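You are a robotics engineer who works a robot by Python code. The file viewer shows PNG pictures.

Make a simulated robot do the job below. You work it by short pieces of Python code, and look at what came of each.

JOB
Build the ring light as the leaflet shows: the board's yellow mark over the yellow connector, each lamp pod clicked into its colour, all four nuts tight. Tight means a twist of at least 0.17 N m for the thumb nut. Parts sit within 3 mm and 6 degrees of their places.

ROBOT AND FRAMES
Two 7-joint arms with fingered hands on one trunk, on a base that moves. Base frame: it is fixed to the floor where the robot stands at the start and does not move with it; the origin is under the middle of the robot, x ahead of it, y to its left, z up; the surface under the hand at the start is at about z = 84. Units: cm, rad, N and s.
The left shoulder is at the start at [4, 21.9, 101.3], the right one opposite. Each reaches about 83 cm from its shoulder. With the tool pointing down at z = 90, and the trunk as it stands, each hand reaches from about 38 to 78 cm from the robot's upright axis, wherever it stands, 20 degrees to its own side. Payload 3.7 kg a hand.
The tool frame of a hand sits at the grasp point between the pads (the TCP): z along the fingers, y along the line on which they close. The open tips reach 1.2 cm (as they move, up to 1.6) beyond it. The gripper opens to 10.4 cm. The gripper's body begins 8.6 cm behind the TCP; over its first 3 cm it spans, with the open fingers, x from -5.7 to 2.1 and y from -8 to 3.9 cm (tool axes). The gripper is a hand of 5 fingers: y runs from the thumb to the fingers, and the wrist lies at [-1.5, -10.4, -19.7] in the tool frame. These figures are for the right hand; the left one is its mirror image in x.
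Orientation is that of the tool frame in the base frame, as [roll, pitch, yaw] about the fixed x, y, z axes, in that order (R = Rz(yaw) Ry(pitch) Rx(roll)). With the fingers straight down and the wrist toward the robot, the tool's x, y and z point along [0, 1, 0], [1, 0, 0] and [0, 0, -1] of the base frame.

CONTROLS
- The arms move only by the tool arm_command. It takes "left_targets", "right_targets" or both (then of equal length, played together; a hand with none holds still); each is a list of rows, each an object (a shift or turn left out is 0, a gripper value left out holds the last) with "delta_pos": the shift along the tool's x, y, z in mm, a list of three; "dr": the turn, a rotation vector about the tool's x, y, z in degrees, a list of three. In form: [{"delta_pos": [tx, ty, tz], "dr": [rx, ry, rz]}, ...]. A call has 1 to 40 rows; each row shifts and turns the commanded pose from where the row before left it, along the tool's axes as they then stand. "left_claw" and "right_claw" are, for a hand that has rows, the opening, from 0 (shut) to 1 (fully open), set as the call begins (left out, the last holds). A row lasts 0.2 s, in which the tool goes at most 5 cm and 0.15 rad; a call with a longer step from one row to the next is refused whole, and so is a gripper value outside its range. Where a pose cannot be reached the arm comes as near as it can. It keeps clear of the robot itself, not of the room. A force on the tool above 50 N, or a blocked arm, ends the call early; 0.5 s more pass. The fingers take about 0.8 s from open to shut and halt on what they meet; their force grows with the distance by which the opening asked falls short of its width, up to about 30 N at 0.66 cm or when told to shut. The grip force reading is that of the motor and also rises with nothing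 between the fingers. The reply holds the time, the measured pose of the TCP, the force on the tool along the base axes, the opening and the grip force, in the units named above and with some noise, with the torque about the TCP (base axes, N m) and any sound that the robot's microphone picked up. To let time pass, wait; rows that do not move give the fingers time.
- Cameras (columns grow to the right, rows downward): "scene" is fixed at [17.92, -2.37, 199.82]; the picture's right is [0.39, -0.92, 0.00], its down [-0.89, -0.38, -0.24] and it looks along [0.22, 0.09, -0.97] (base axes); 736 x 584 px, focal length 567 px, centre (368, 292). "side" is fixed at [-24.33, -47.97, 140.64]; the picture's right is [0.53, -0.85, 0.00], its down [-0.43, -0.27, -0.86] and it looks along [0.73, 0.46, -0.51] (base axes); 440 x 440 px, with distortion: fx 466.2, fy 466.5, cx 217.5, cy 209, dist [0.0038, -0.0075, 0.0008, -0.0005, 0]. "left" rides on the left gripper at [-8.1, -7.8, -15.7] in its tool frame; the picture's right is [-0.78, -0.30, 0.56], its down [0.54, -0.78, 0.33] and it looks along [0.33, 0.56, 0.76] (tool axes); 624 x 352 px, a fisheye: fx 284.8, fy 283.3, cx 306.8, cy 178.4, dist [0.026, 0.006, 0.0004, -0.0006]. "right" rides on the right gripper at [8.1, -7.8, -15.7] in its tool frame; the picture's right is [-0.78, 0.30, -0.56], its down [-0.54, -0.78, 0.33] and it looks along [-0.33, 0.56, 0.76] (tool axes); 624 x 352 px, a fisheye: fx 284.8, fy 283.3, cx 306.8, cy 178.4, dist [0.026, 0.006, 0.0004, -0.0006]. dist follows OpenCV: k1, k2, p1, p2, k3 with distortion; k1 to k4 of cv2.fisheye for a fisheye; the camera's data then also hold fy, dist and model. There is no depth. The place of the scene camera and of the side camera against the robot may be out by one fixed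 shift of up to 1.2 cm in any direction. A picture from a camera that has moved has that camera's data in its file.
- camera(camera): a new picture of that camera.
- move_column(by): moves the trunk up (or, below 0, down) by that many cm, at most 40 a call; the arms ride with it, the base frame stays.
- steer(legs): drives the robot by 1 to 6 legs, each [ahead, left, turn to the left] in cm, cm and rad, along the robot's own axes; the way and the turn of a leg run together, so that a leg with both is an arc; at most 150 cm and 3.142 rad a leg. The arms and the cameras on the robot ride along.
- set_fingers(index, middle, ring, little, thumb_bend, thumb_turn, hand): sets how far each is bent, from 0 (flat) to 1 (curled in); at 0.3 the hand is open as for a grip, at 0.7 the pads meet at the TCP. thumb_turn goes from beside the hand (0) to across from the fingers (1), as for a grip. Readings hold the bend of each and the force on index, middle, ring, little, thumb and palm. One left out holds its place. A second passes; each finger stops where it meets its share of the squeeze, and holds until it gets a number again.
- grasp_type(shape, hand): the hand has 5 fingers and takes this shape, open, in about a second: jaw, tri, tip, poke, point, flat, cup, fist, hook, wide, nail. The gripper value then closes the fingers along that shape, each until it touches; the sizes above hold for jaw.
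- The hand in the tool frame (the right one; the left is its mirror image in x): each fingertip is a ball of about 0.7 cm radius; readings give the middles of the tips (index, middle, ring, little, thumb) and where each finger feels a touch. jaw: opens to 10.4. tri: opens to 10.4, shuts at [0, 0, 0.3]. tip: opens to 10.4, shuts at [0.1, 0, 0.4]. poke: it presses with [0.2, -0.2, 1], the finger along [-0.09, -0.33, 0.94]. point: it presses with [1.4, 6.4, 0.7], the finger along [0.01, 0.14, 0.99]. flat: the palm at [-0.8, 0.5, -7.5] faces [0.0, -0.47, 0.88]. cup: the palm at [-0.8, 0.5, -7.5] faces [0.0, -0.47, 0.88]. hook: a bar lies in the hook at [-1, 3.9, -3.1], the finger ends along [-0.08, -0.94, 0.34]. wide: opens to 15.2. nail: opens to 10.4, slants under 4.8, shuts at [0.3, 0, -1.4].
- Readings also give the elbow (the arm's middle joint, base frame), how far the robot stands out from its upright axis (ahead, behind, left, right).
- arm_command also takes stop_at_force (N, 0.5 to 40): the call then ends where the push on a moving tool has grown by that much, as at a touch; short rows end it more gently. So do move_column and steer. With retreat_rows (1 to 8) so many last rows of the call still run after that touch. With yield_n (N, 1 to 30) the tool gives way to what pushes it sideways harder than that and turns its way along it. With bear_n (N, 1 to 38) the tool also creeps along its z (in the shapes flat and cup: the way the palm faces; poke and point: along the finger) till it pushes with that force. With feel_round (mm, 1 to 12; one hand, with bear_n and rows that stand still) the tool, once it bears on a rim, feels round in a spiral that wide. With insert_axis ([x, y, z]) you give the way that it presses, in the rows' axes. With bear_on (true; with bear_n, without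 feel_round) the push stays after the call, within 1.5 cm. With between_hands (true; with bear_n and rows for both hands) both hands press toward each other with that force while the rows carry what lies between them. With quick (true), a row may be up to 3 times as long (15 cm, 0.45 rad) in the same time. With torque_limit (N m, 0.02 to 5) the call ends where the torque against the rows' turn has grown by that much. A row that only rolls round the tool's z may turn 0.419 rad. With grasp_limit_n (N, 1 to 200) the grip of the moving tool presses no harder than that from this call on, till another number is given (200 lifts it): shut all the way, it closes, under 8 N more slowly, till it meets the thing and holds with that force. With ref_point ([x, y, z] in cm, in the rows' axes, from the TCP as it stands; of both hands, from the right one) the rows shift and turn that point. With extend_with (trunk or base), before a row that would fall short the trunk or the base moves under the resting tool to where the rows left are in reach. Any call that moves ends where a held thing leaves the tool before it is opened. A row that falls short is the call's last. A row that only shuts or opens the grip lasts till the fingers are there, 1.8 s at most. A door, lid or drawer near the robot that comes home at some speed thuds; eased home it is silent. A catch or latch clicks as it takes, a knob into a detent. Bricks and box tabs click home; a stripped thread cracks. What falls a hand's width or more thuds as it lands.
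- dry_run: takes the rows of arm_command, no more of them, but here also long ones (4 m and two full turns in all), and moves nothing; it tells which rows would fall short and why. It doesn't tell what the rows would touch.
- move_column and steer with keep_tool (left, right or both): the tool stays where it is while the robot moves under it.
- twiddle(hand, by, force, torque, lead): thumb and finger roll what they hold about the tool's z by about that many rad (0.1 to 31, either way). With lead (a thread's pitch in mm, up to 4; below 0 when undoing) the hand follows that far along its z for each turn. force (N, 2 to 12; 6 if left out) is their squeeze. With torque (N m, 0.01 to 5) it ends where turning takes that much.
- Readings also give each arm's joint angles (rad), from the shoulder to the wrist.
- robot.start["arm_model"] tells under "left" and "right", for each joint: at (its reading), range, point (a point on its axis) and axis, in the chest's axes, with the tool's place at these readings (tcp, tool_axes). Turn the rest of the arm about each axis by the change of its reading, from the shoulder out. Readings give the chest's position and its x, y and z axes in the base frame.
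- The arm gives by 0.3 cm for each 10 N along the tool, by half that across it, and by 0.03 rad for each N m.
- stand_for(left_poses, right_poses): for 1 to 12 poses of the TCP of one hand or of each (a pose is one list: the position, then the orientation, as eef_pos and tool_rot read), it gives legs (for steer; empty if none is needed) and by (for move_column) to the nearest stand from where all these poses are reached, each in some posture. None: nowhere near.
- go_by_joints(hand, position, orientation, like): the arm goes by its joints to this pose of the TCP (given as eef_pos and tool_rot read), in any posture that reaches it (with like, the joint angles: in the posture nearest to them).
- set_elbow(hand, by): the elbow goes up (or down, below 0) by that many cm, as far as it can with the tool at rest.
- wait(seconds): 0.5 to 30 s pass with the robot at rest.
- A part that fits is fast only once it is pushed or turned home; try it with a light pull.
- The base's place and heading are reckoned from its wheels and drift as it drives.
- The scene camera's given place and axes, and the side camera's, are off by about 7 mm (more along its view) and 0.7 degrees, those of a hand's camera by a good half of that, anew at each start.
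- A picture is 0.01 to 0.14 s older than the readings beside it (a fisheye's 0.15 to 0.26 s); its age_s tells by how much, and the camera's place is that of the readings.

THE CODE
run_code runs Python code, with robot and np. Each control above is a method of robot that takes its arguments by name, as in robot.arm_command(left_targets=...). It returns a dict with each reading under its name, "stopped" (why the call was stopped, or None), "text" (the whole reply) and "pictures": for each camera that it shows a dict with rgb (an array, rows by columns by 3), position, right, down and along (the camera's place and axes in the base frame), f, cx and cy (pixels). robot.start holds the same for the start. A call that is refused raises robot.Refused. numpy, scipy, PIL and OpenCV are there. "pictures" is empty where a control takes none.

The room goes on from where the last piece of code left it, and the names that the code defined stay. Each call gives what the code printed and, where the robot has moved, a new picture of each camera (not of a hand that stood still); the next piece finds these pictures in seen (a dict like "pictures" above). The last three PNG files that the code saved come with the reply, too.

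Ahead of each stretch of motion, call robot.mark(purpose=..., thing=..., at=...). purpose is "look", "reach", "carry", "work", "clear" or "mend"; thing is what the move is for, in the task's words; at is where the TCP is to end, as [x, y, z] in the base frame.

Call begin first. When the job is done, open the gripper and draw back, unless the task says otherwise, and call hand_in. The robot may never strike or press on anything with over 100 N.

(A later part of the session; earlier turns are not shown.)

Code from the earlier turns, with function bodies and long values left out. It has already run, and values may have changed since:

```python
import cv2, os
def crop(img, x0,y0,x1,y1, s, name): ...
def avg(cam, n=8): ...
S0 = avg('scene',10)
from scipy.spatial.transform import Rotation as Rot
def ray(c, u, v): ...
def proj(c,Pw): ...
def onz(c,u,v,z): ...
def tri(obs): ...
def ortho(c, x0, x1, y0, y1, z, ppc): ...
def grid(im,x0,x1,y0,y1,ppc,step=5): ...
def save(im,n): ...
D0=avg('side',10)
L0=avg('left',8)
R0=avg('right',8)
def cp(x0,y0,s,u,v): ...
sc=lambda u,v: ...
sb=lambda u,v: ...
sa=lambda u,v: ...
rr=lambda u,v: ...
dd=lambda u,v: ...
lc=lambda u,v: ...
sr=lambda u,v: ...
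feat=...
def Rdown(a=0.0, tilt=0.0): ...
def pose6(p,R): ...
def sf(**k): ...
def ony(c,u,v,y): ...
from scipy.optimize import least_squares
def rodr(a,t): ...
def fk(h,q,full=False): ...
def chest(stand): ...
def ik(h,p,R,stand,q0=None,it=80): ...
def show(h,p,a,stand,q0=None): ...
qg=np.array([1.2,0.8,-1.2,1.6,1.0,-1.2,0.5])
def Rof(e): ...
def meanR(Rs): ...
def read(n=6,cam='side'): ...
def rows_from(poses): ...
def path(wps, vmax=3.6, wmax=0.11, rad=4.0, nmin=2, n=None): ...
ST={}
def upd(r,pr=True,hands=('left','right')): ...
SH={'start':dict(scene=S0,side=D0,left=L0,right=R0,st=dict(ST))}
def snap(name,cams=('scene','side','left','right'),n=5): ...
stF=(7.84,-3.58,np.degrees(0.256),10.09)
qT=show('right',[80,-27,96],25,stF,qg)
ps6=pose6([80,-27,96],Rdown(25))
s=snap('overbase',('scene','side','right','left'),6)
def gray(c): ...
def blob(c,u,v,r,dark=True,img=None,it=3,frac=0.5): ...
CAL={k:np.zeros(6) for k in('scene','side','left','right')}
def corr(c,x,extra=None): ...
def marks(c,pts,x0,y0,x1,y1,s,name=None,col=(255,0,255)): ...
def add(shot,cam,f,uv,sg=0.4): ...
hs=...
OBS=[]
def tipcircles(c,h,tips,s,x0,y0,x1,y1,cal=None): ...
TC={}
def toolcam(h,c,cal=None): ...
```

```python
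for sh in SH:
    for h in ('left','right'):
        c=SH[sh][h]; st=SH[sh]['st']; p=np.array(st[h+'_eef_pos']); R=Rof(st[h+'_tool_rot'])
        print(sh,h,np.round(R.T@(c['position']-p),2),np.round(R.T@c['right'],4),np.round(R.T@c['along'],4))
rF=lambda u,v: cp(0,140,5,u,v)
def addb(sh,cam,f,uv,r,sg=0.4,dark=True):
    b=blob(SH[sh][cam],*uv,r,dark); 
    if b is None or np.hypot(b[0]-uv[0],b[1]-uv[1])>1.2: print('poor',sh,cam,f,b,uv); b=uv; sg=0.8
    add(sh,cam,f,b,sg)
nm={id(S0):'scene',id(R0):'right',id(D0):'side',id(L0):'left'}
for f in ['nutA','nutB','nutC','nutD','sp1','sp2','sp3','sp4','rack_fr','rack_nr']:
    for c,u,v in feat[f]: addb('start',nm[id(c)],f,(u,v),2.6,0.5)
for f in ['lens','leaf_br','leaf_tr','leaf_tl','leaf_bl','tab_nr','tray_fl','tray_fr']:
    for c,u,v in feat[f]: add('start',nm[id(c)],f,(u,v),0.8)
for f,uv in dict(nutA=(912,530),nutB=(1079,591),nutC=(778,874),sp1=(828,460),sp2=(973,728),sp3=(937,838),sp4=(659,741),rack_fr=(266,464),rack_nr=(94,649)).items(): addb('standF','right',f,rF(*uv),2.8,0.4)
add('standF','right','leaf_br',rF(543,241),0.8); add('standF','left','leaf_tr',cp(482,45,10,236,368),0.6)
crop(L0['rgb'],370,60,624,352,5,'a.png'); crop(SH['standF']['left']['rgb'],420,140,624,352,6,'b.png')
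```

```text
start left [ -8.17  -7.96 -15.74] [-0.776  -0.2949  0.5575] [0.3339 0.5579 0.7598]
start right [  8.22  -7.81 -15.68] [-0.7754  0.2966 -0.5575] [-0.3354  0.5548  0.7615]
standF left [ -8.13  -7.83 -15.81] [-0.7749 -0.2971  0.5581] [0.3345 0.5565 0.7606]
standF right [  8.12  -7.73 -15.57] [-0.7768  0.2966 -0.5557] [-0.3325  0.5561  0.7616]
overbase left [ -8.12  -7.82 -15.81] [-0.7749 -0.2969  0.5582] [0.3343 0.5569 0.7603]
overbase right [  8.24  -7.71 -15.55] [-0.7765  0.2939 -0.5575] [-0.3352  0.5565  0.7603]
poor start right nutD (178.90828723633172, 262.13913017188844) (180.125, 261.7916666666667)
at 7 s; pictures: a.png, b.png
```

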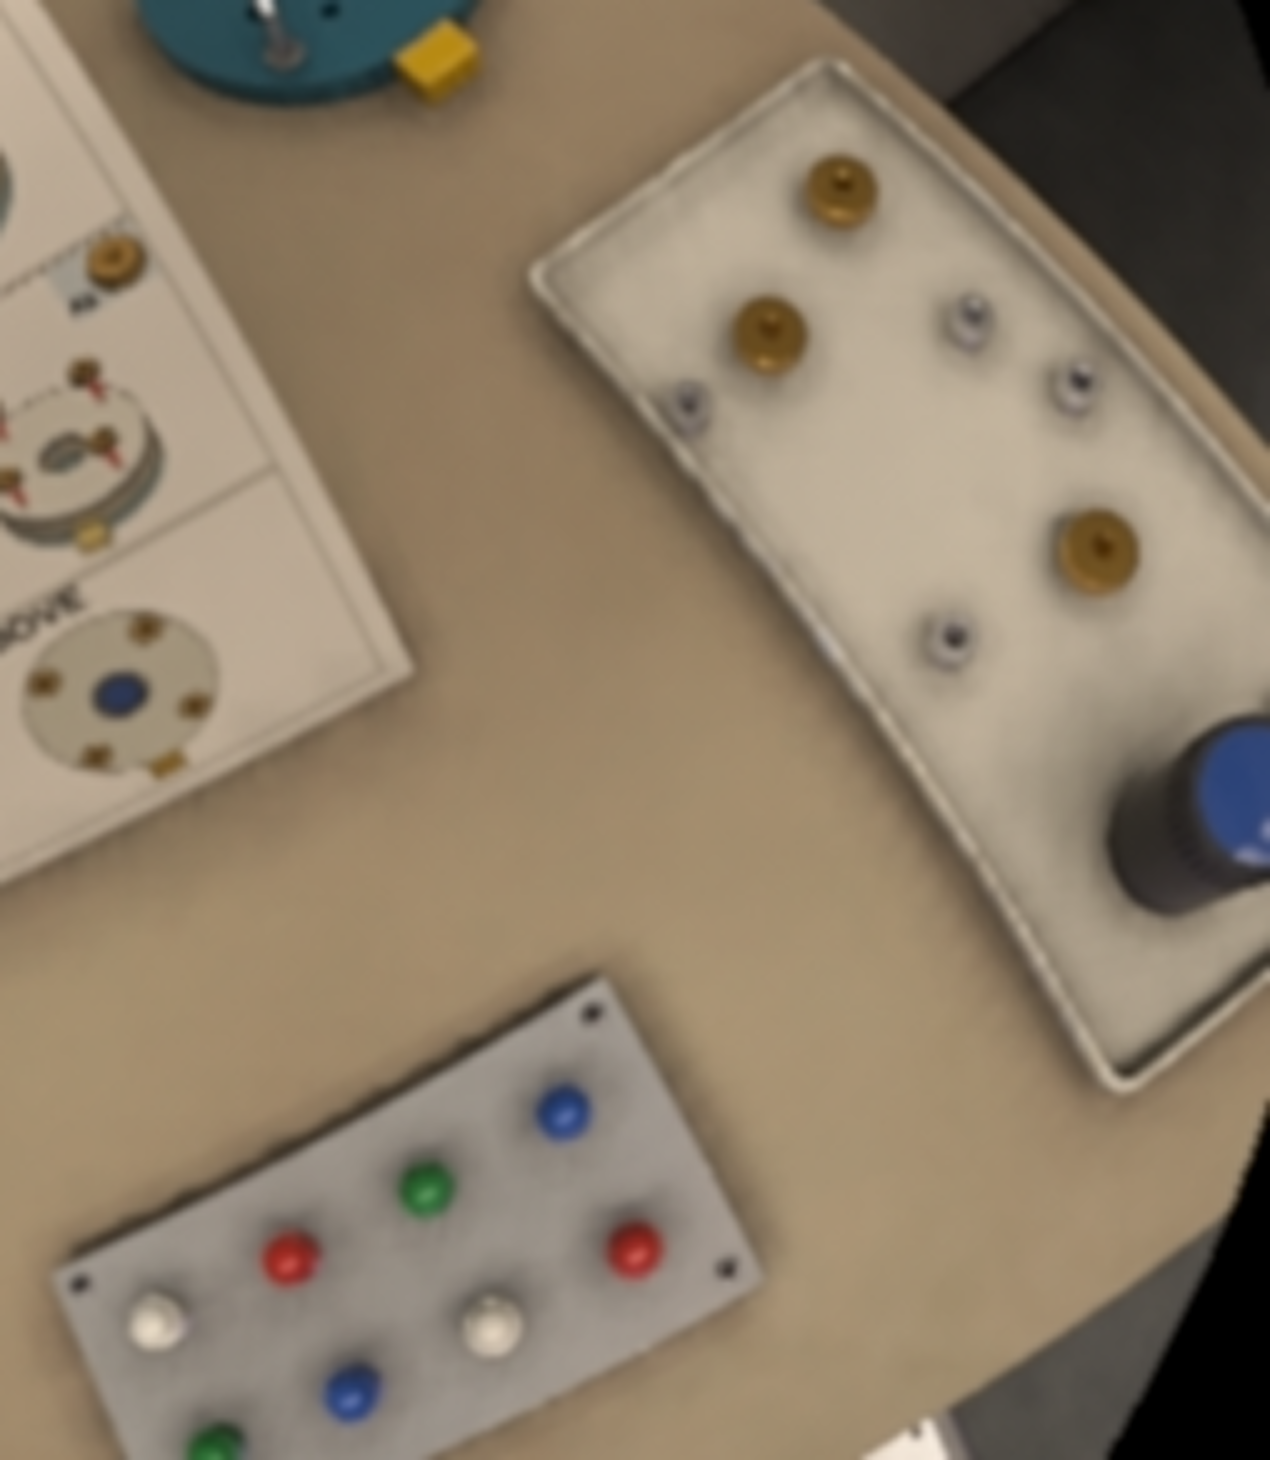

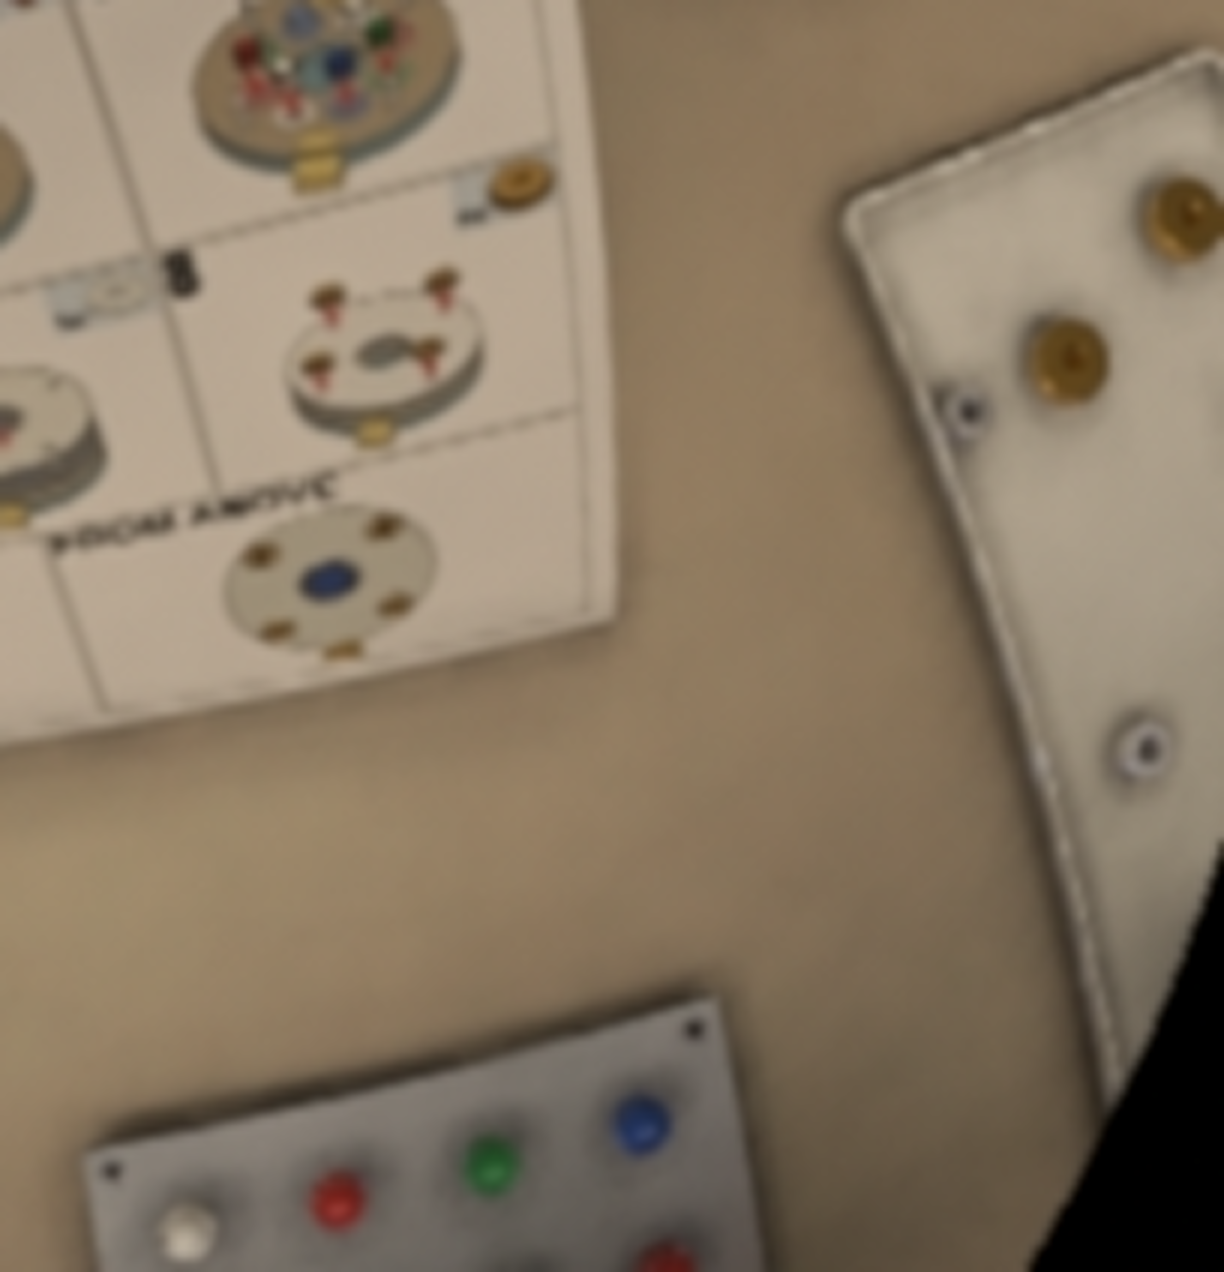

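```python
l0=lambda u,v: cp(370,60,5,u,v); lF=lambda u,v: cp(420,140,6,u,v)
for f,uv in dict(nutA=(770,329),nutB=(843,184),nutC=(1102,546),sp1=(689,404),sp2=(973,314),sp3=(1081,380),sp4=(954,637),rack_fr=(591,1013),rack_nr=(726,1269),rack_fl=(79,1283)).items(): addb('start','left',f,l0(*uv),3.0,0.5)
for f,uv in dict(nutA=(1072,359),sp1=(970,410),sp4=(1147,748),rack_fr=(694,1029),rack_fl=(111,1170)).items(): addb('standF','left',f,lF(*uv),3.0,0.5)
add('standF','left','leaf_br',lF(616,620),0.8)
addb('start','scene','rack_fl',sc(165,239),2.4,0.5); addb('start','scene','rack_nl',sc(84,432),2.4,0.5)
add('start','side','rack_nl',dd(398,782),0.6); add('start','scene','blk_c',sa(897,340),0.6); add('start','side','blk_c',cp(0,135,14,528,325),0.8)
# nominal camera in tool frame, averaged over both hands
Ms=[];Ps=[]; Fx=np.diag([-1,1,1])
for sh in SH:
    for h in ('left','right'):
        c=SH[sh][h]; st=SH[sh]['st']; p=np.array(st[h+'_eef_pos']); R=Rof(st[h+'_tool_rot'])
        M=R.T@np.stack([c['right'],c['down'],c['along']],1); t=R.T@(c['position']-p)
        if h=='left': M=Fx@M@Fx; t=Fx@t
        Ms.append(M);Ps.append(t)
Mn=meanR(Ms); tn=np.array([8.13,-7.8,-15.69]); print(Mn.T,np.mean(Ps,0))
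TC={'right':dict(position=tn,right=Mn[:,0],down=Mn[:,1],along=Mn[:,2])}
Ml=Fx@Mn@Fx; TC['left']=dict(position=Fx@tn,right=Ml[:,0],down=Ml[:,1],along=Ml[:,2])
tipR=np.array([[0.6,5.85,0.28],[-1.11,5.93,0.42],[-2.85,5.95,-0.02],[0,0,0],[0,-5.9,0.21]])
TIPOBS=[('right',tipR[0],cp(240,130,7,527,231),1.2),('right',tipR[1],cp(240,130,7,637,311),1.2),('right',tipR[2],cp(240,130,7,762,370),1.2),('right',tipR[4],cp(240,130,7,205,1270),3),
        ('left',Fx@tipR[0],cp(210,130,7,574,226),1.2),('left',Fx@tipR[1],cp(210,130,7,460,315),1.2),('left',Fx@tipR[2],cp(210,130,7,325,372),1.2),('left',Fx@tipR[4],cp(210,130,7,925,1365),3)]
STAND={'start':'S','standF':'F','overbase':'F'}
def BA(ref,models,x_models,extra_res=None,verbose=True,obs=None,shot_sig=(0.03,0.0008)):
    obs=OBS if obs is None else obs
    free=sorted({o[2] for o in obs if not any(o[2] in m(x0) for m,x0 in zip(models,x_models))})
    X0={}
    for f in list(free):
        o=[(SH[s][c],u,v) for s,c,ff,u,v,_ in obs if ff==f]
        if len(o)<2: free.remove(f); continue
        X0[f]=tri(o)[0]
    cams=['scene','side','left','right']; stands=sorted({STAND[o[0]] for o in obs}|{'S'}-{ref}); 
    if ref in stands: stands.remove(ref)
    shots=sorted({(o[0],o[1]) for o in obs if o[1] in('left','right')})
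    sizes=[24,3*len(stands),6*len(shots),3*len(free)]+[len(x) for x in x_models]; off=np.r_[0,np.cumsum(sizes)]
    x0=np.r_[np.concatenate([CAL[c] for c in cams]),np.zeros(sizes[1]+sizes[2]),np.concatenate([X0[f] for f in free]) if free else [],np.concatenate(x_models) if x_models else []]
    groups={}
    for o in obs: groups.setdefault((o[0],o[1]),[]).append(o)
    def unpack(x):
        cal={c:x[6*i:6*i+6] for i,c in enumerate(cams)}
        od={s:x[off[1]+3*i:off[1]+3*i+3] for i,s in enumerate(stands)}; od[ref]=np.zeros(3)
        sn={s:x[off[2]+6*i:off[2]+6*i+6] for i,s in enumerate(shots)}
        pts={f:x[off[3]+3*i:off[3]+3*i+3] for i,f in enumerate(free)}
        xm=[x[off[4+i]:off[5+i]] for i in range(len(models))]
        for m,xx in zip(models,xm): pts.update(m(xx))
        return cal,od,sn,pts,xm
    def res(x,det=False):
        cal,od,sn,pts,xm=unpack(x); out=[]; D={}
        for (s,c),os_ in groups.items():
            os_=[o for o in os_ if o[2] in pts]
            if not os_: continue
            cc=corr(SH[s][c],cal[c]+sn.get((s,c),0),od[STAND[s]] if c in('left','right') else od['S'])
            e=proj(cc,np.array([pts[o[2]] for o in os_]))-np.array([o[3:5] for o in os_])
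            D[(s,c)]=(os_,e); out.append((e/np.array([o[5] for o in os_])[:,None]).ravel())
        for h,t,uv,sg in TIPOBS:
            e=proj(toolcam(h,SH['start'][h],cal[h]),t)-uv; out.append(e/sg); D.setdefault('tips',[]).append(np.round(e,1))
        for c in cams: out.append(cal[c]/(np.array([.8,.8,1,.01,.01,.01]) if c in('scene','side') else np.array([.25,.25,.35,.005,.005,.005])))
        for s in stands: out.append(od[s]/[0.4,0.4,0.006])
        for s in shots: out.append(sn[s]/np.repeat(shot_sig,3))
        if extra_res: out.append(np.array(extra_res(pts,xm),float))
        return D if det else np.concatenate(out)
    sol=least_squares(res,x0,loss='soft_l1',f_scale=2.0,x_scale='jac')
    cal,od,sn,pts,xm=unpack(sol.x); cov=np.linalg.pinv(sol.jac.T@sol.jac); sd=np.sqrt(np.diag(cov))
    if verbose:
        for i,c in enumerate(cams): print(c,np.round(cal[c][:3],2),np.round(cal[c][3:],4),'sd',np.round(sd[6*i:6*i+3],2),np.round(sd[6*i+3:6*i+6],4))
        print({k:np.round(v,3) for k,v in od.items()})
        D=res(sol.x,True)
        for k,v in D.items():
            if k=='tips': print('tips',[list(t) for t in v]); continue
            print(k,len(v[0]),'rms %.2f'%np.sqrt((v[1]**2).mean()),[(o[2],list(np.round(e,1))) for o,e in zip(*v) if np.hypot(*e)>3*o[5]])
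        for i,xx in enumerate(xm): print('model',i,np.round(xx,3),'sd',np.round(sd[off[4+i]:off[5+i]],3))
    return cal,od,sn,pts,xm
def ringmodel(prefix,n,a0):
    def m(x): return {'%s%d'%(prefix,k):np.array([x[0]+x[4]*np.cos(x[3]+np.radians(a0)+2*np.pi*k/n),x[1]+x[4]*np.sin(x[3]+np.radians(a0)+2*np.pi*k/n),x[2]]) for k in range(n)}
    return m
def ex(pts,xm):
    z=[pts[k][2] for k in('nutA','nutB','nutC','nutD')]; z2=[pts[k][2] for k in('sp1','sp2','sp3','sp4')]; z3=[pts[k][2] for k in('rack_fr','rack_nr','rack_fl','rack_nl')]
    return np.r_[np.diff(z)/0.05,np.diff(z2)/0.05,np.diff(z3)/0.03,(pts['leaf_br'][2]-pts['leaf_bl'][2])/0.1,(pts['leaf_br'][2]-pts['tab_nr'][2])/0.2]
cal,od,sn,PT,xm=BA('F',[ringmodel('bh',8,22.5)],[np.array([77,-27,85.4,0.03,4.0])],ex)
for k,v in PT.items(): print(k,np.round(v,2))
```

```text
[[-0.77570982  0.29597122 -0.55738256]
 [-0.53528058 -0.77640114  0.33267997]
 [-0.33428876  0.55641918  0.76068963]] [  8.16718995  -7.80932225 -15.69181477]
scene [0.13 0.53 1.17] [-0.007   0.0037 -0.0076] sd [0.39 0.42 0.27] [0.0034 0.0035 0.0024]
side [-0.27  0.35  0.36] [-0.0018  0.0048  0.0067] sd [0.25 0.31 0.24] [0.003  0.0025 0.0029]
left [ 0.11 -0.01  1.29] [0.0001 0.0014 0.002 ] sd [0.08 0.07 0.17] [0.0021 0.0023 0.0019]
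right [ 0.21 -0.13 -0.55] [-0.0064  0.0051  0.0034] sd [0.07 0.06 0.14] [0.0018 0.0021 0.0025]
{'S': array([-0.078,  0.177, -0.005]), 'F': array([0., 0., 0.])}
('start', 'scene') 29 rms 0.20 []
('overbase', 'right') 8 rms 0.06 []
('start', 'side') 23 rms 0.17 []
('start', 'left') 19 rms 0.13 []
('start', 'right') 23 rms 0.29 []
('standF', 'right') 17 rms 0.18 []
('standF', 'left') 14 rms 0.25 []
tips [[np.float64(-0.0), np.float64(0.1)], [np.float64(-0.6), np.float64(-0.1)], [np.float64(0.2), np.float64(0.5)], [np.float64(1.5), np.float64(-1.5)], [np.float64(0.1), np.float64(-0.2)], [np.float64(0.3), np.float64(-0.6)], [np.float64(-0.4), np.float64(1.2)], [np.float64(-1.3), np.float64(-1.1)]]
model 0 [ 7.6786e+01 -2.7157e+01  8.5508e+01  3.4000e-02  4.1090e+00] sd [0.127 0.074 0.189 0.003 0.017]
blk_c [51.7  59.71 85.65]
leaf_bl [52.67 28.95 84.58]
leaf_br [ 49.47 -12.88  84.58]
leaf_tl [ 67.62  27.83 110.49]
leaf_tr [ 64.45 -14.06 110.46]
lens [ 31.63 -29.93  91.05]
nutA [ 51.6  -29.02  85.71]
nutB [ 54.13 -34.81  85.71]
nutC [ 39.64 -33.12  85.71]
nutD [ 31.36 -35.71  85.71]
rack_fl [37.08  5.26 85.47]
rack_fr [ 37.26 -12.16  85.47]
rack_nl [28.7   5.16 85.47]
rack_nr [ 28.87 -12.27  85.47]
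sp1 [ 51.31 -25.28  85.51]
sp2 [ 47.9  -35.03  85.52]
sp3 [ 44.12 -36.46  85.51]
sp4 [ 40.35 -27.46  85.5 ]
tab_nr [ 21.99 -41.43  84.54]
tray_fl [ 58.45 -24.17  85.3 ]
tray_fr [ 58.81 -38.63  85.07]
bh0 [ 80.53 -25.46  85.51]
bh1 [ 78.23 -23.31  85.51]
bh2 [ 75.08 -23.42  85.51]
bh3 [ 72.94 -25.72  85.51]
bh4 [ 73.05 -28.86  85.51]
bh5 [ 75.34 -31.01  85.51]
bh6 [ 78.49 -30.9   85.51]
bh7 [ 80.63 -28.6   85.51]
at 7 s; pictures: none, as the robot has not moved
```

```python
CAL.update({k:v.copy() for k,v in cal.items()}); OD=od
def cam(sh,c):
    st=STAND.get(sh,CUR); e=OD.get(st,np.zeros(3)) if c in('left','right') else OD['S']
    return corr(SH[sh][c],CAL[c],e)
CUR='F'
def circ_edge(c,cx,cy,z,r0,dr=0.5,sign=0,angs=None,img=None,n=72):
    g=(c.get('f32',c['rgb'].astype(np.float32)) if img is None else img); pts=[]
    rs_=np.linspace(r0-dr,r0+dr,41)
    for a in (np.radians(angs) if angs is not None else np.linspace(0,2*np.pi,n,endpoint=False)):
        Pw=np.stack([cx+rs_*np.cos(a),cy+rs_*np.sin(a),np.full(41,z)],1); uv=proj(c,Pw).astype(np.float32)
        if uv.min()<1 or uv[:,0].max()>g.shape[1]-2 or uv[:,1].max()>g.shape[0]-2: continue
        pr=cv2.remap(g,uv[None,:,0],uv[None,:,1],cv2.INTER_CUBIC)[0].reshape(41,-1)
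        from scipy.ndimage import gaussian_filter1d as gf
        d=gf(pr,2,axis=0,order=1); d=np.linalg.norm(d,axis=1) if sign==0 else sign*d.mean(1)
        k=np.argmax(d)
        if 1<k<39:
            kk=k+0.5*(d[k-1]-d[k+1])/(d[k-1]-2*d[k]+d[k+1]); r=np.interp(kk,np.arange(41),rs_); pts.append([cx+r*np.cos(a),cy+r*np.sin(a)])
    return np.array(pts)
def fitc(pts,r=None,fs=0.03):
    m=pts.mean(0)
    if r is None:
        s=least_squares(lambda x:np.linalg.norm(pts-x[:2],axis=1)-x[2],[*m,np.linalg.norm(pts-m,axis=1).mean()],loss='cauchy',f_scale=fs)
    else:
        s=least_squares(lambda x:np.linalg.norm(pts-x[:2],axis=1)-r,m,loss='cauchy',f_scale=fs)
    return np.r_[s.x,np.median(np.abs(s.fun)),len(pts)]
c=cam('overbase','right')
print(fitc(circ_edge(c,76.79,-27.16,85.5,7.6)),fitc(circ_edge(c,76.79,-27.16,85.5,2.1)))
save(grid(ortho(c,66,94,-40,-14,85.5,40),66,94,-40,-14,40,2),'a.png')
for k,u in dict(fl=rr(573,472),fr=rr(722,652),nr=rr(570,826)).items():
    pass
print('stud tops',tri([(cam('overbase','right'),*rr(577,469)),(cam('start','right'),*cp(215,0,10,432,135)),(cam('start','side'),*cp(325,160,14,468,178))]))
print('conn bottom',tri([(cam('start','right'),*cp(215,0,10,268,778)),(cam('start','side'),*cp(325,160,14,535,905)),(cam('standF','right'),*cp(215,106,10,190,823))]))
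print('conn top',tri([(cam('start','right'),*cp(215,0,10,296,735)),(cam('start','side'),*cp(325,160,14,550,820)),(cam('standF','right'),*cp(215,106,10,205,806)),(cam('overbase','right'),*rr(380,837))]))
```

```text
[ 7.67936287e+01 -2.71812667e+01  7.60068737e+00  1.76824564e-02
  6.50000000e+01] [ 7.67961591e+01 -2.71832842e+01  2.15214836e+00  8.32979027e-03
  7.20000000e+01]
stud tops (array([ 81.15318055, -22.58691493,  89.67261011]), [array([-0.3, -0.4]), array([0. , 0.3]), array([ 0.1, -0.2])])
conn bottom (array([ 67.70507771, -28.67272339,  83.8306808 ]), [array([0.3, 0. ]), array([0., 0.]), array([-0.3, -0.1])])
conn top (array([ 67.45604156, -28.69107803,  85.51804445]), [array([0.4, 0. ]), array([-0.1,  0.2]), array([ 0.4, -0.2]), array([-1.4, -0.3])])
at 7 s; pictures: a.png
```

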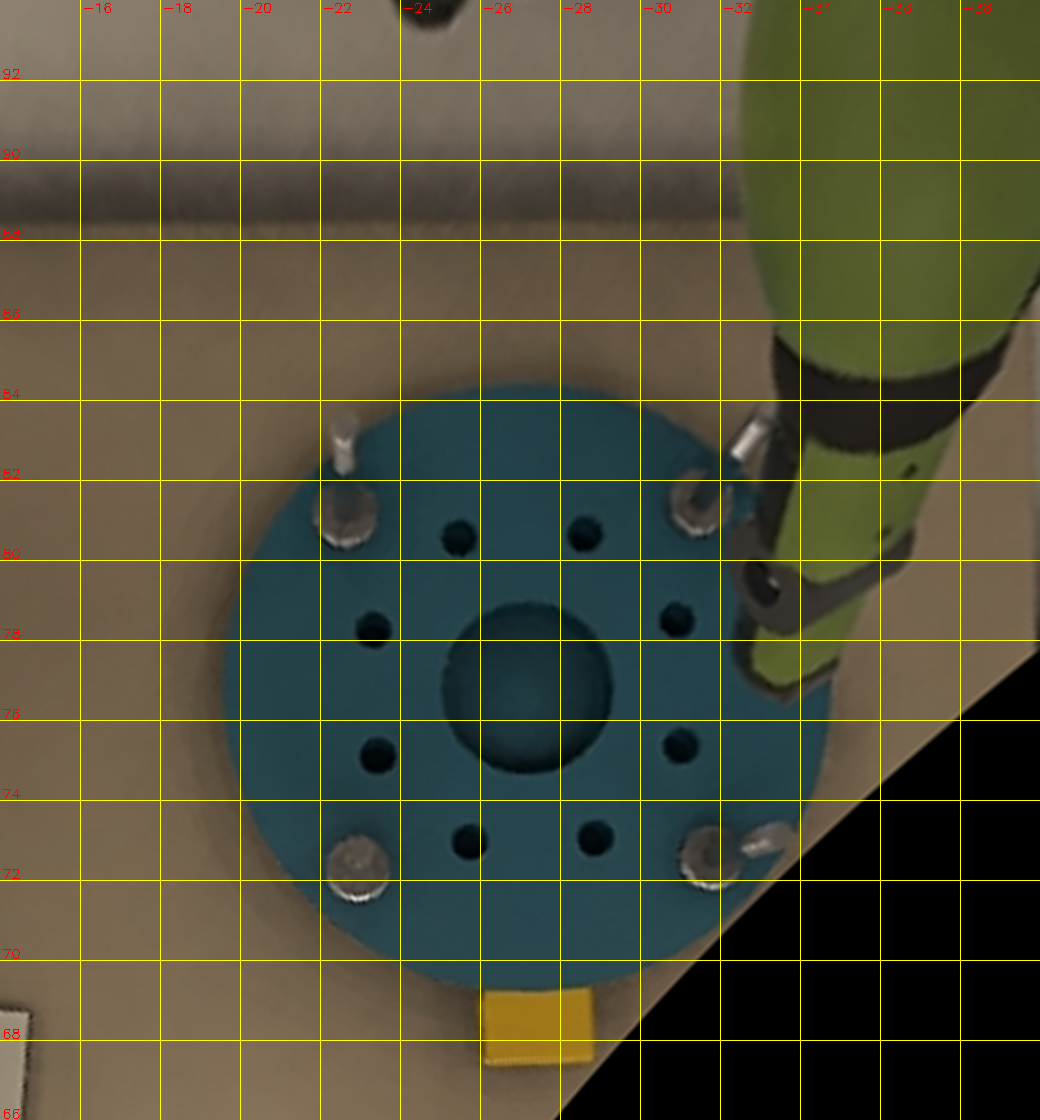

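```python
np.set_printoptions(suppress=True,precision=3,linewidth=170)
print('wall foot',onz(cam('start','right'),*rr(650,487),0),onz(cam('start','right'),*rr(783,565),0))
def cur(h): return np.array(ST[h+'_eef_pos'],float),Rof(ST[h+'_tool_rot'])
def brief(r,hs_):
    print('t',r.get('time'),'stopped:',r['stopped'])
    std=('time','trunk travel','robot x','stands out','chest ')
    for l in r['text'].split('\n'):
        if l.startswith('left_') or l.startswith('right_'):
            h=l.split('_')[0]
            if h in hs_ and not any(k in l for k in('_shape','_bend')): print('  ',l)
        elif not l.startswith(std): print('  >>',l)
def go(h=None,wps=None,claw=None,both=None,pr=True,dry=False,pk={},**kw):
    both=both or {h:(wps,claw)}
    ps={hh:path([cur(hh)]+list(w),**pk) for hh,(w,_) in both.items()}
    n=max(len(p) for p in ps.values())-1
    a={}
    for hh,(w,cl) in both.items():
        p=ps[hh] if len(ps[hh])-1==n else path([cur(hh)]+list(w),**{**pk,'n':n})
        a[hh+'_targets']=rows_from(p)
        if cl is not None and not dry: a[hh+'_claw']=float(cl)
    if dry:
        r=robot.dry_run(**a); print(n,'rows:',r['text']); return r
    r=upd(robot.arm_command(**a,**kw),False)
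    if pr: brief(r,list(both))
    return r
def still(h,n,claw=None,pr=True,**kw):
    a={h+'_targets':[{'delta_pos':[0,0,0],'dr':[0,0,0]}]*n}
    if claw is not None: a[h+'_claw']=float(claw)
    r=upd(robot.arm_command(**a,**kw),False)
    if pr: brief(r,[h])
    return r
def tips(h):
    p,R=cur(h); return np.array(ST[h+'_fingertips'])@R.T+p
B0=np.array([76.79,-27.18,85.5]); Rg=Rdown(25)
pg=B0+Rg[:,1]*4.88-Rg[:,0]*0.1
robot.mark(purpose='reach',thing='base',at=[float(pg[0]),float(pg[1]),85.9])
go('right',[([pg[0],pg[1],92.5],Rg),([pg[0],pg[1],88.3],Rg)],claw=0.70,pk=dict(vmax=2.0))
print(tips('right'))
STAND['nearbase']='F'; s=snap('nearbase',('right','scene'),5)
c=cam('nearbase','right'); print(fitc(circ_edge(c,76.79,-27.16,85.5,7.6)),fitc(circ_edge(c,76.79,-27.16,85.5,2.1)))
crop(c['rgb'],100,80,420,352,4,'a.png')
```

```text
wall foot [ 90.715 -73.001  -0.   ] [  91.002 -110.79     0.   ]
t 9.1 stopped: None
   right_eef_pos: [81.26, -24.96, 88.5]
   right_tool_rot: [3.141, 0.0, 2.012]
   right_wrist_force: [-1.0, 0.0, -0.7]
   right_ft_torque: [-0.01, 0.01, -0.02]
   right_finger_gap: 7.46
   right_grip_force: 0.0
   right_finger forces: [0.0, 0.0, 0.0, 0.0, 0.1, 0.0]
   right_fingertips: [[0.62, 4.22, 0.44], [-1.13, 4.3, 0.41], [-2.68, 4.38, -0.06], [-4.22, 4.65, -1.39], [-0.01, -4.39, 0.29]]
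   right_joint angles: [1.286, 0.829, -1.094, 1.004, 1.318, -1.04, -0.084]
   right_elbow: [43.98, -39.27, 105.59]
  >> right joints allow a turn about the tool's z of: [1.745, -0.524]
[[ 84.811 -22.597  88.063]
 [ 85.631 -24.145  88.093]
 [ 86.365 -25.513  88.563]
 [ 87.266 -26.791  89.893]
 [ 77.295 -26.844  88.207]]
[ 76.68  -27.168   7.664   0.019  49.   ] [ 76.69  -27.183   2.169   0.009  72.   ]
at 9 s; pictures: scene, right, side, a.png
```

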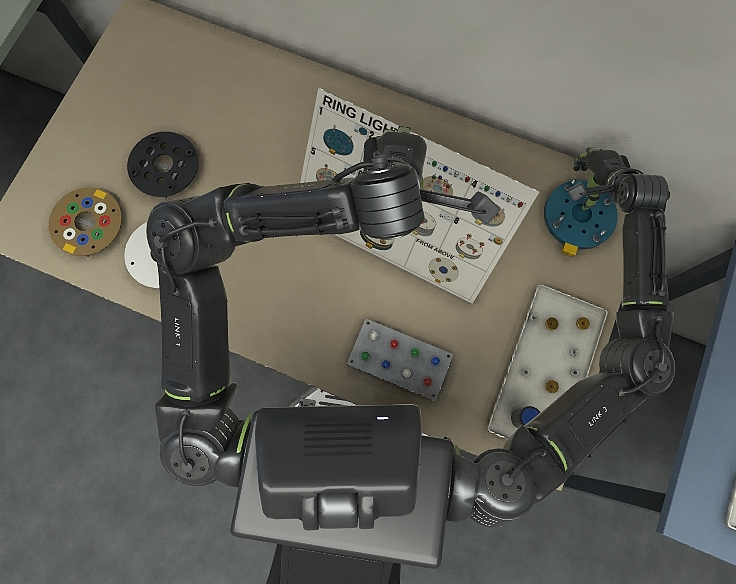

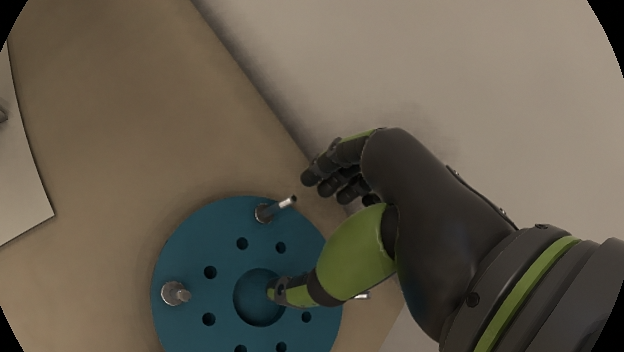

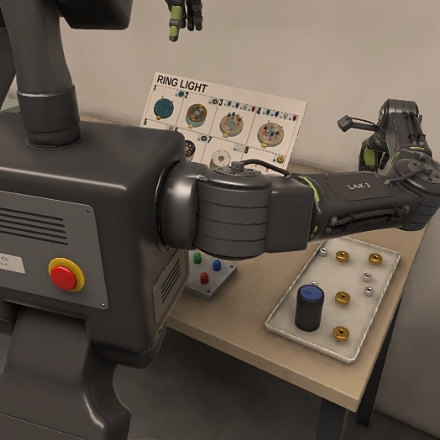

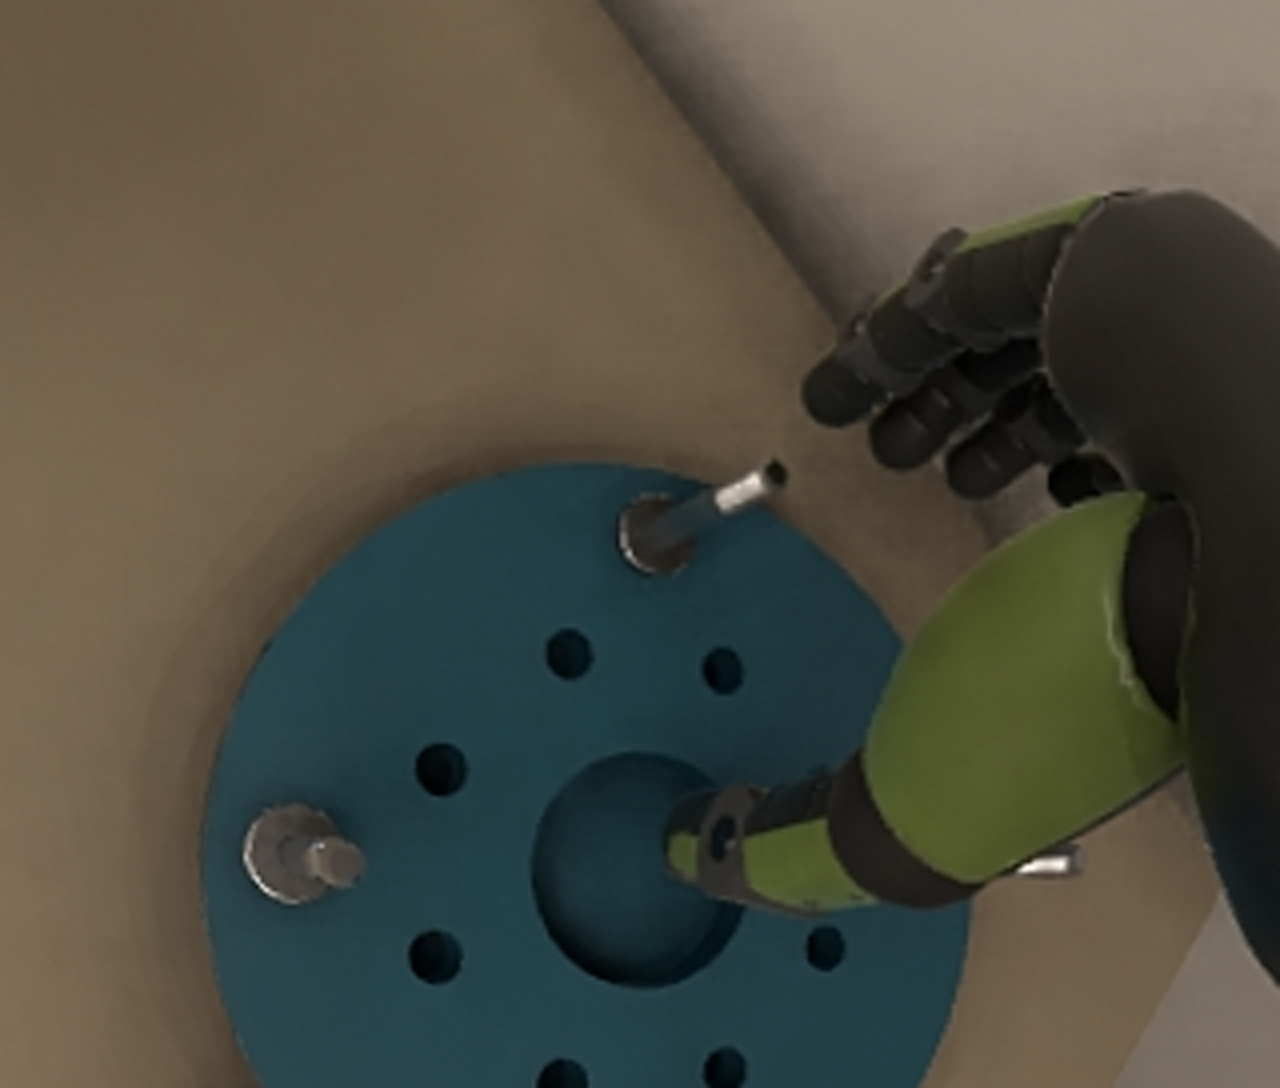

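```python
p,R=cur('right')
B0=np.array([76.72,-27.18,85.5]); pg=B0+Rg[:,1]*4.85-Rg[:,0]*0.1
go('right',[([pg[0],pg[1],86.8],Rg),([pg[0],pg[1],84.9],Rg)],pk=dict(vmax=0.4,rad=0.3),stop_at_force=3)
print(tips('right'))
STAND['inbase']='F'; s=snap('inbase',('right',),5)
c=cam('inbase','right'); print(c['position'],fitc(circ_edge(c,76.79,-27.16,85.5,7.6)),fitc(circ_edge(c,76.79,-27.16,85.5,2.1)))
crop(c['rgb'],100,80,420,352,4,'a.png')
```

```text
t 11.7 stopped: stopped in row 11 (right hand): the force on the tool changed by as much as was asked; the commanded pose now lies on the row's line, as far along as the tool got
   right_eef_pos: [81.04, -25.24, 85.72]
   right_tool_rot: [-3.141, -0.004, 2.004]
   right_wrist_force: [0.9, -0.4, 0.1]
   right_ft_torque: [-0.01, -0.03, 0.01]
   right_finger_gap: 7.47
   right_grip_force: 0.1
   right_finger forces: [0.0, 0.0, 0.1, 0.0, 0.1, 0.0]
   right_fingertips: [[0.62, 4.22, 0.44], [-1.13, 4.3, 0.41], [-2.68, 4.38, -0.06], [-4.22, 4.65, -1.39], [-0.02, -4.53, 0.35]]
   right_joint angles: [1.234, 0.827, -1.087, 0.997, 1.309, -0.993, -0.086]
   right_elbow: [43.91, -39.55, 104.5]
  >> right joints allow a turn about the tool's z of: [1.745, -0.524]
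  >> stopped in row 11 (right hand): the force on the tool changed by as much as was asked; the commanded pose now lies on the row's line, as far along as the tool got
[[ 84.609 -22.904  85.28 ]
 [ 85.416 -24.459  85.303]
 [ 86.141 -25.834  85.767]
 [ 87.035 -27.123  87.09 ]
 [ 76.936 -27.159  85.373]]
[ 70.482 -21.141 101.929] [ 76.807 -27.233   7.607   0.014  48.   ] [ 76.818 -27.251   2.158   0.006  72.   ]
at 12 s; pictures: scene, right, side, a.png
```

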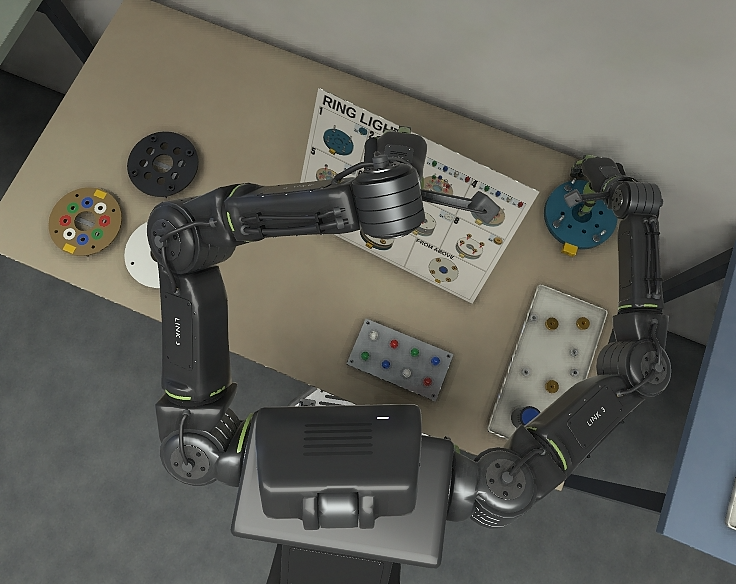

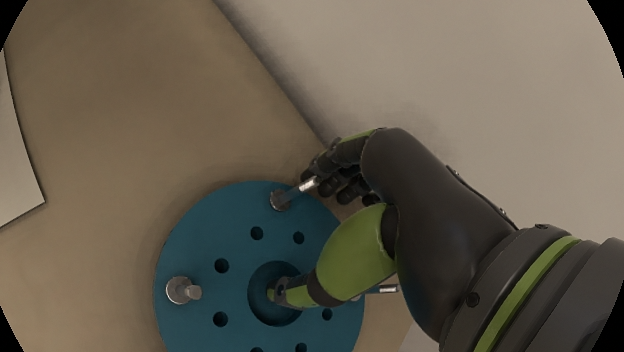

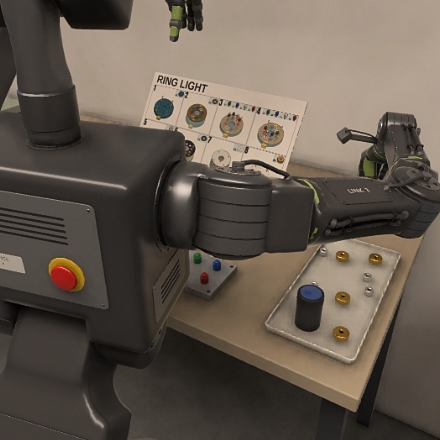

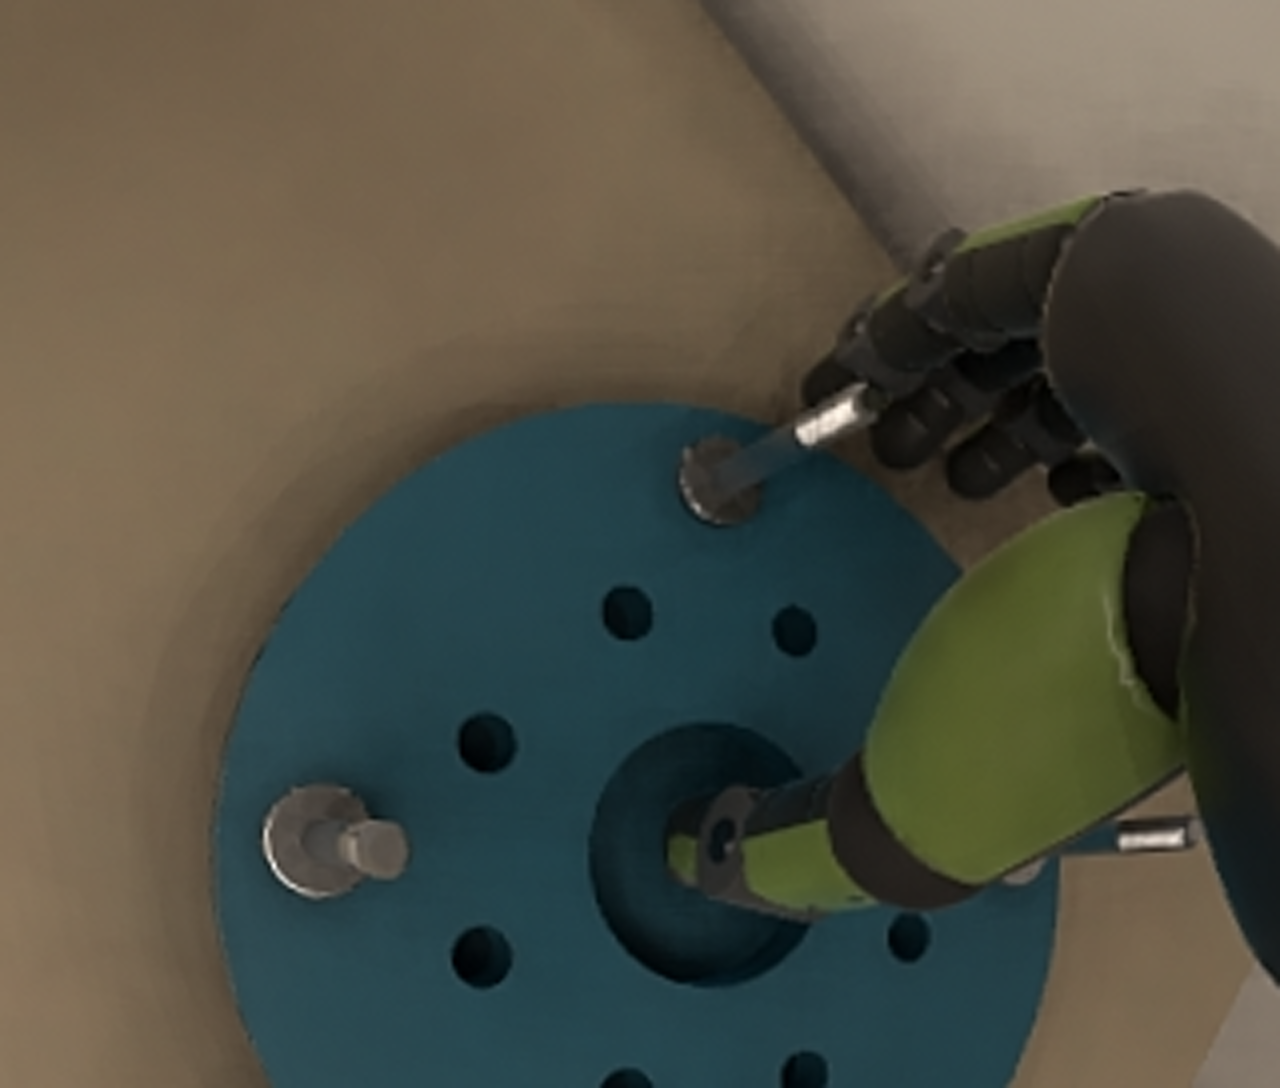

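```python
def rowsw(h,ds,drs=None):
    p,R=cur(h)
    return [{'delta_pos':[float(v) for v in R.T@np.array(d,float)*10],'dr':[0,0,0]} for d in ds]
def cmd(h,rows,claw=None,pr=True,**kw):
    a={h+'_targets':rows}
    if claw is not None: a[h+'_claw']=float(claw)
    r=upd(robot.arm_command(**a,**kw),False)
    if pr: brief(r,[h])
    return r
d=Rg[:,1]*0.15
cmd('right',rowsw('right',[d,d,[0,0,0]]),bear_n=2)
still('right',4,claw=0.0,grasp_limit_n=20,bear_n=2)
print(tips('right'))
STAND['gripbase']='F'; s=snap('gripbase',('right',),5)
c=cam('gripbase','right'); print(c['position'],fitc(circ_edge(c,76.79,-27.16,85.5,7.6)),fitc(circ_edge(c,76.79,-27.16,85.5,2.1)))
crop(c['rgb'],100,80,420,352,4,'a.png')
```

```text
t 12.8 stopped: None
   right_eef_pos: [81.27, -25.01, 85.73]
   right_tool_rot: [-3.139, -0.004, 2.004]
   right_wrist_force: [-1.0, -0.1, 2.0]
   right_ft_torque: [-0.03, 0.05, -0.04]
   right_finger_gap: 7.4
   right_grip_force: 0.0
   right_finger forces: [0.0, 0.1, 0.1, 0.0, 1.6, 0.0]
   right_fingertips: [[0.62, 4.22, 0.44], [-1.13, 4.3, 0.41], [-2.68, 4.38, -0.06], [-4.22, 4.65, -1.39], [-0.06, -4.57, 0.31]]
   right_touch: [-, -, -, -, [0.38, -5.1, 1.06]]
   right_joint angles: [1.239, 0.812, -1.087, 0.969, 1.311, -0.993, -0.101]
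   right_elbow: [44.37, -39.0, 104.6]
  >> right joints allow a turn about the tool's z of: [1.745, -0.524]
t 14.9 stopped: None
   right_eef_pos: [81.38, -25.04, 85.65]
   right_tool_rot: [-3.136, -0.003, 2.004]
   right_wrist_force: [-0.1, -0.8, 2.4]
   right_mean force: [-0.53, -0.36, 2.38]
   right_ft_torque: [-0.04, 0.12, 0.03]
   right_finger_gap: 4.92
   right_grip_force: 20.1
   right_finger forces: [2.8, 0.4, 0.1, 0.0, 5.2, 0.0]
   right_fingertips: [[0.6, 3.05, 0.41], [-1.15, 3.17, 0.35], [-2.73, 2.84, 0.13], [-4.3, 2.15, -1.17], [0.04, -3.51, 0.33]]
   right_touch: [[0.59, 2.58, 0.43], [-1.03, 2.51, 0.46], -, -, [0.17, -3.41, 0.78]]
   right_joint angles: [1.241, 0.81, -1.087, 0.967, 1.311, -0.995, -0.101]
   right_elbow: [44.07, -38.94, 104.42]
  >> right joints allow a turn about the tool's z of: [1.745, -0.524]
[[ 83.894 -23.215  85.225]
 [ 84.738 -24.753  85.279]
 [ 85.103 -26.326  85.496]
 [ 85.144 -28.041  86.795]
 [ 78.175 -26.477  85.34 ]]
[ 70.842 -20.898 102.029] [ 76.878 -27.232   7.653   0.015  47.   ] [ 76.893 -27.225   2.164   0.008  72.   ]
at 15 s; pictures: scene, right, side, a.png
```

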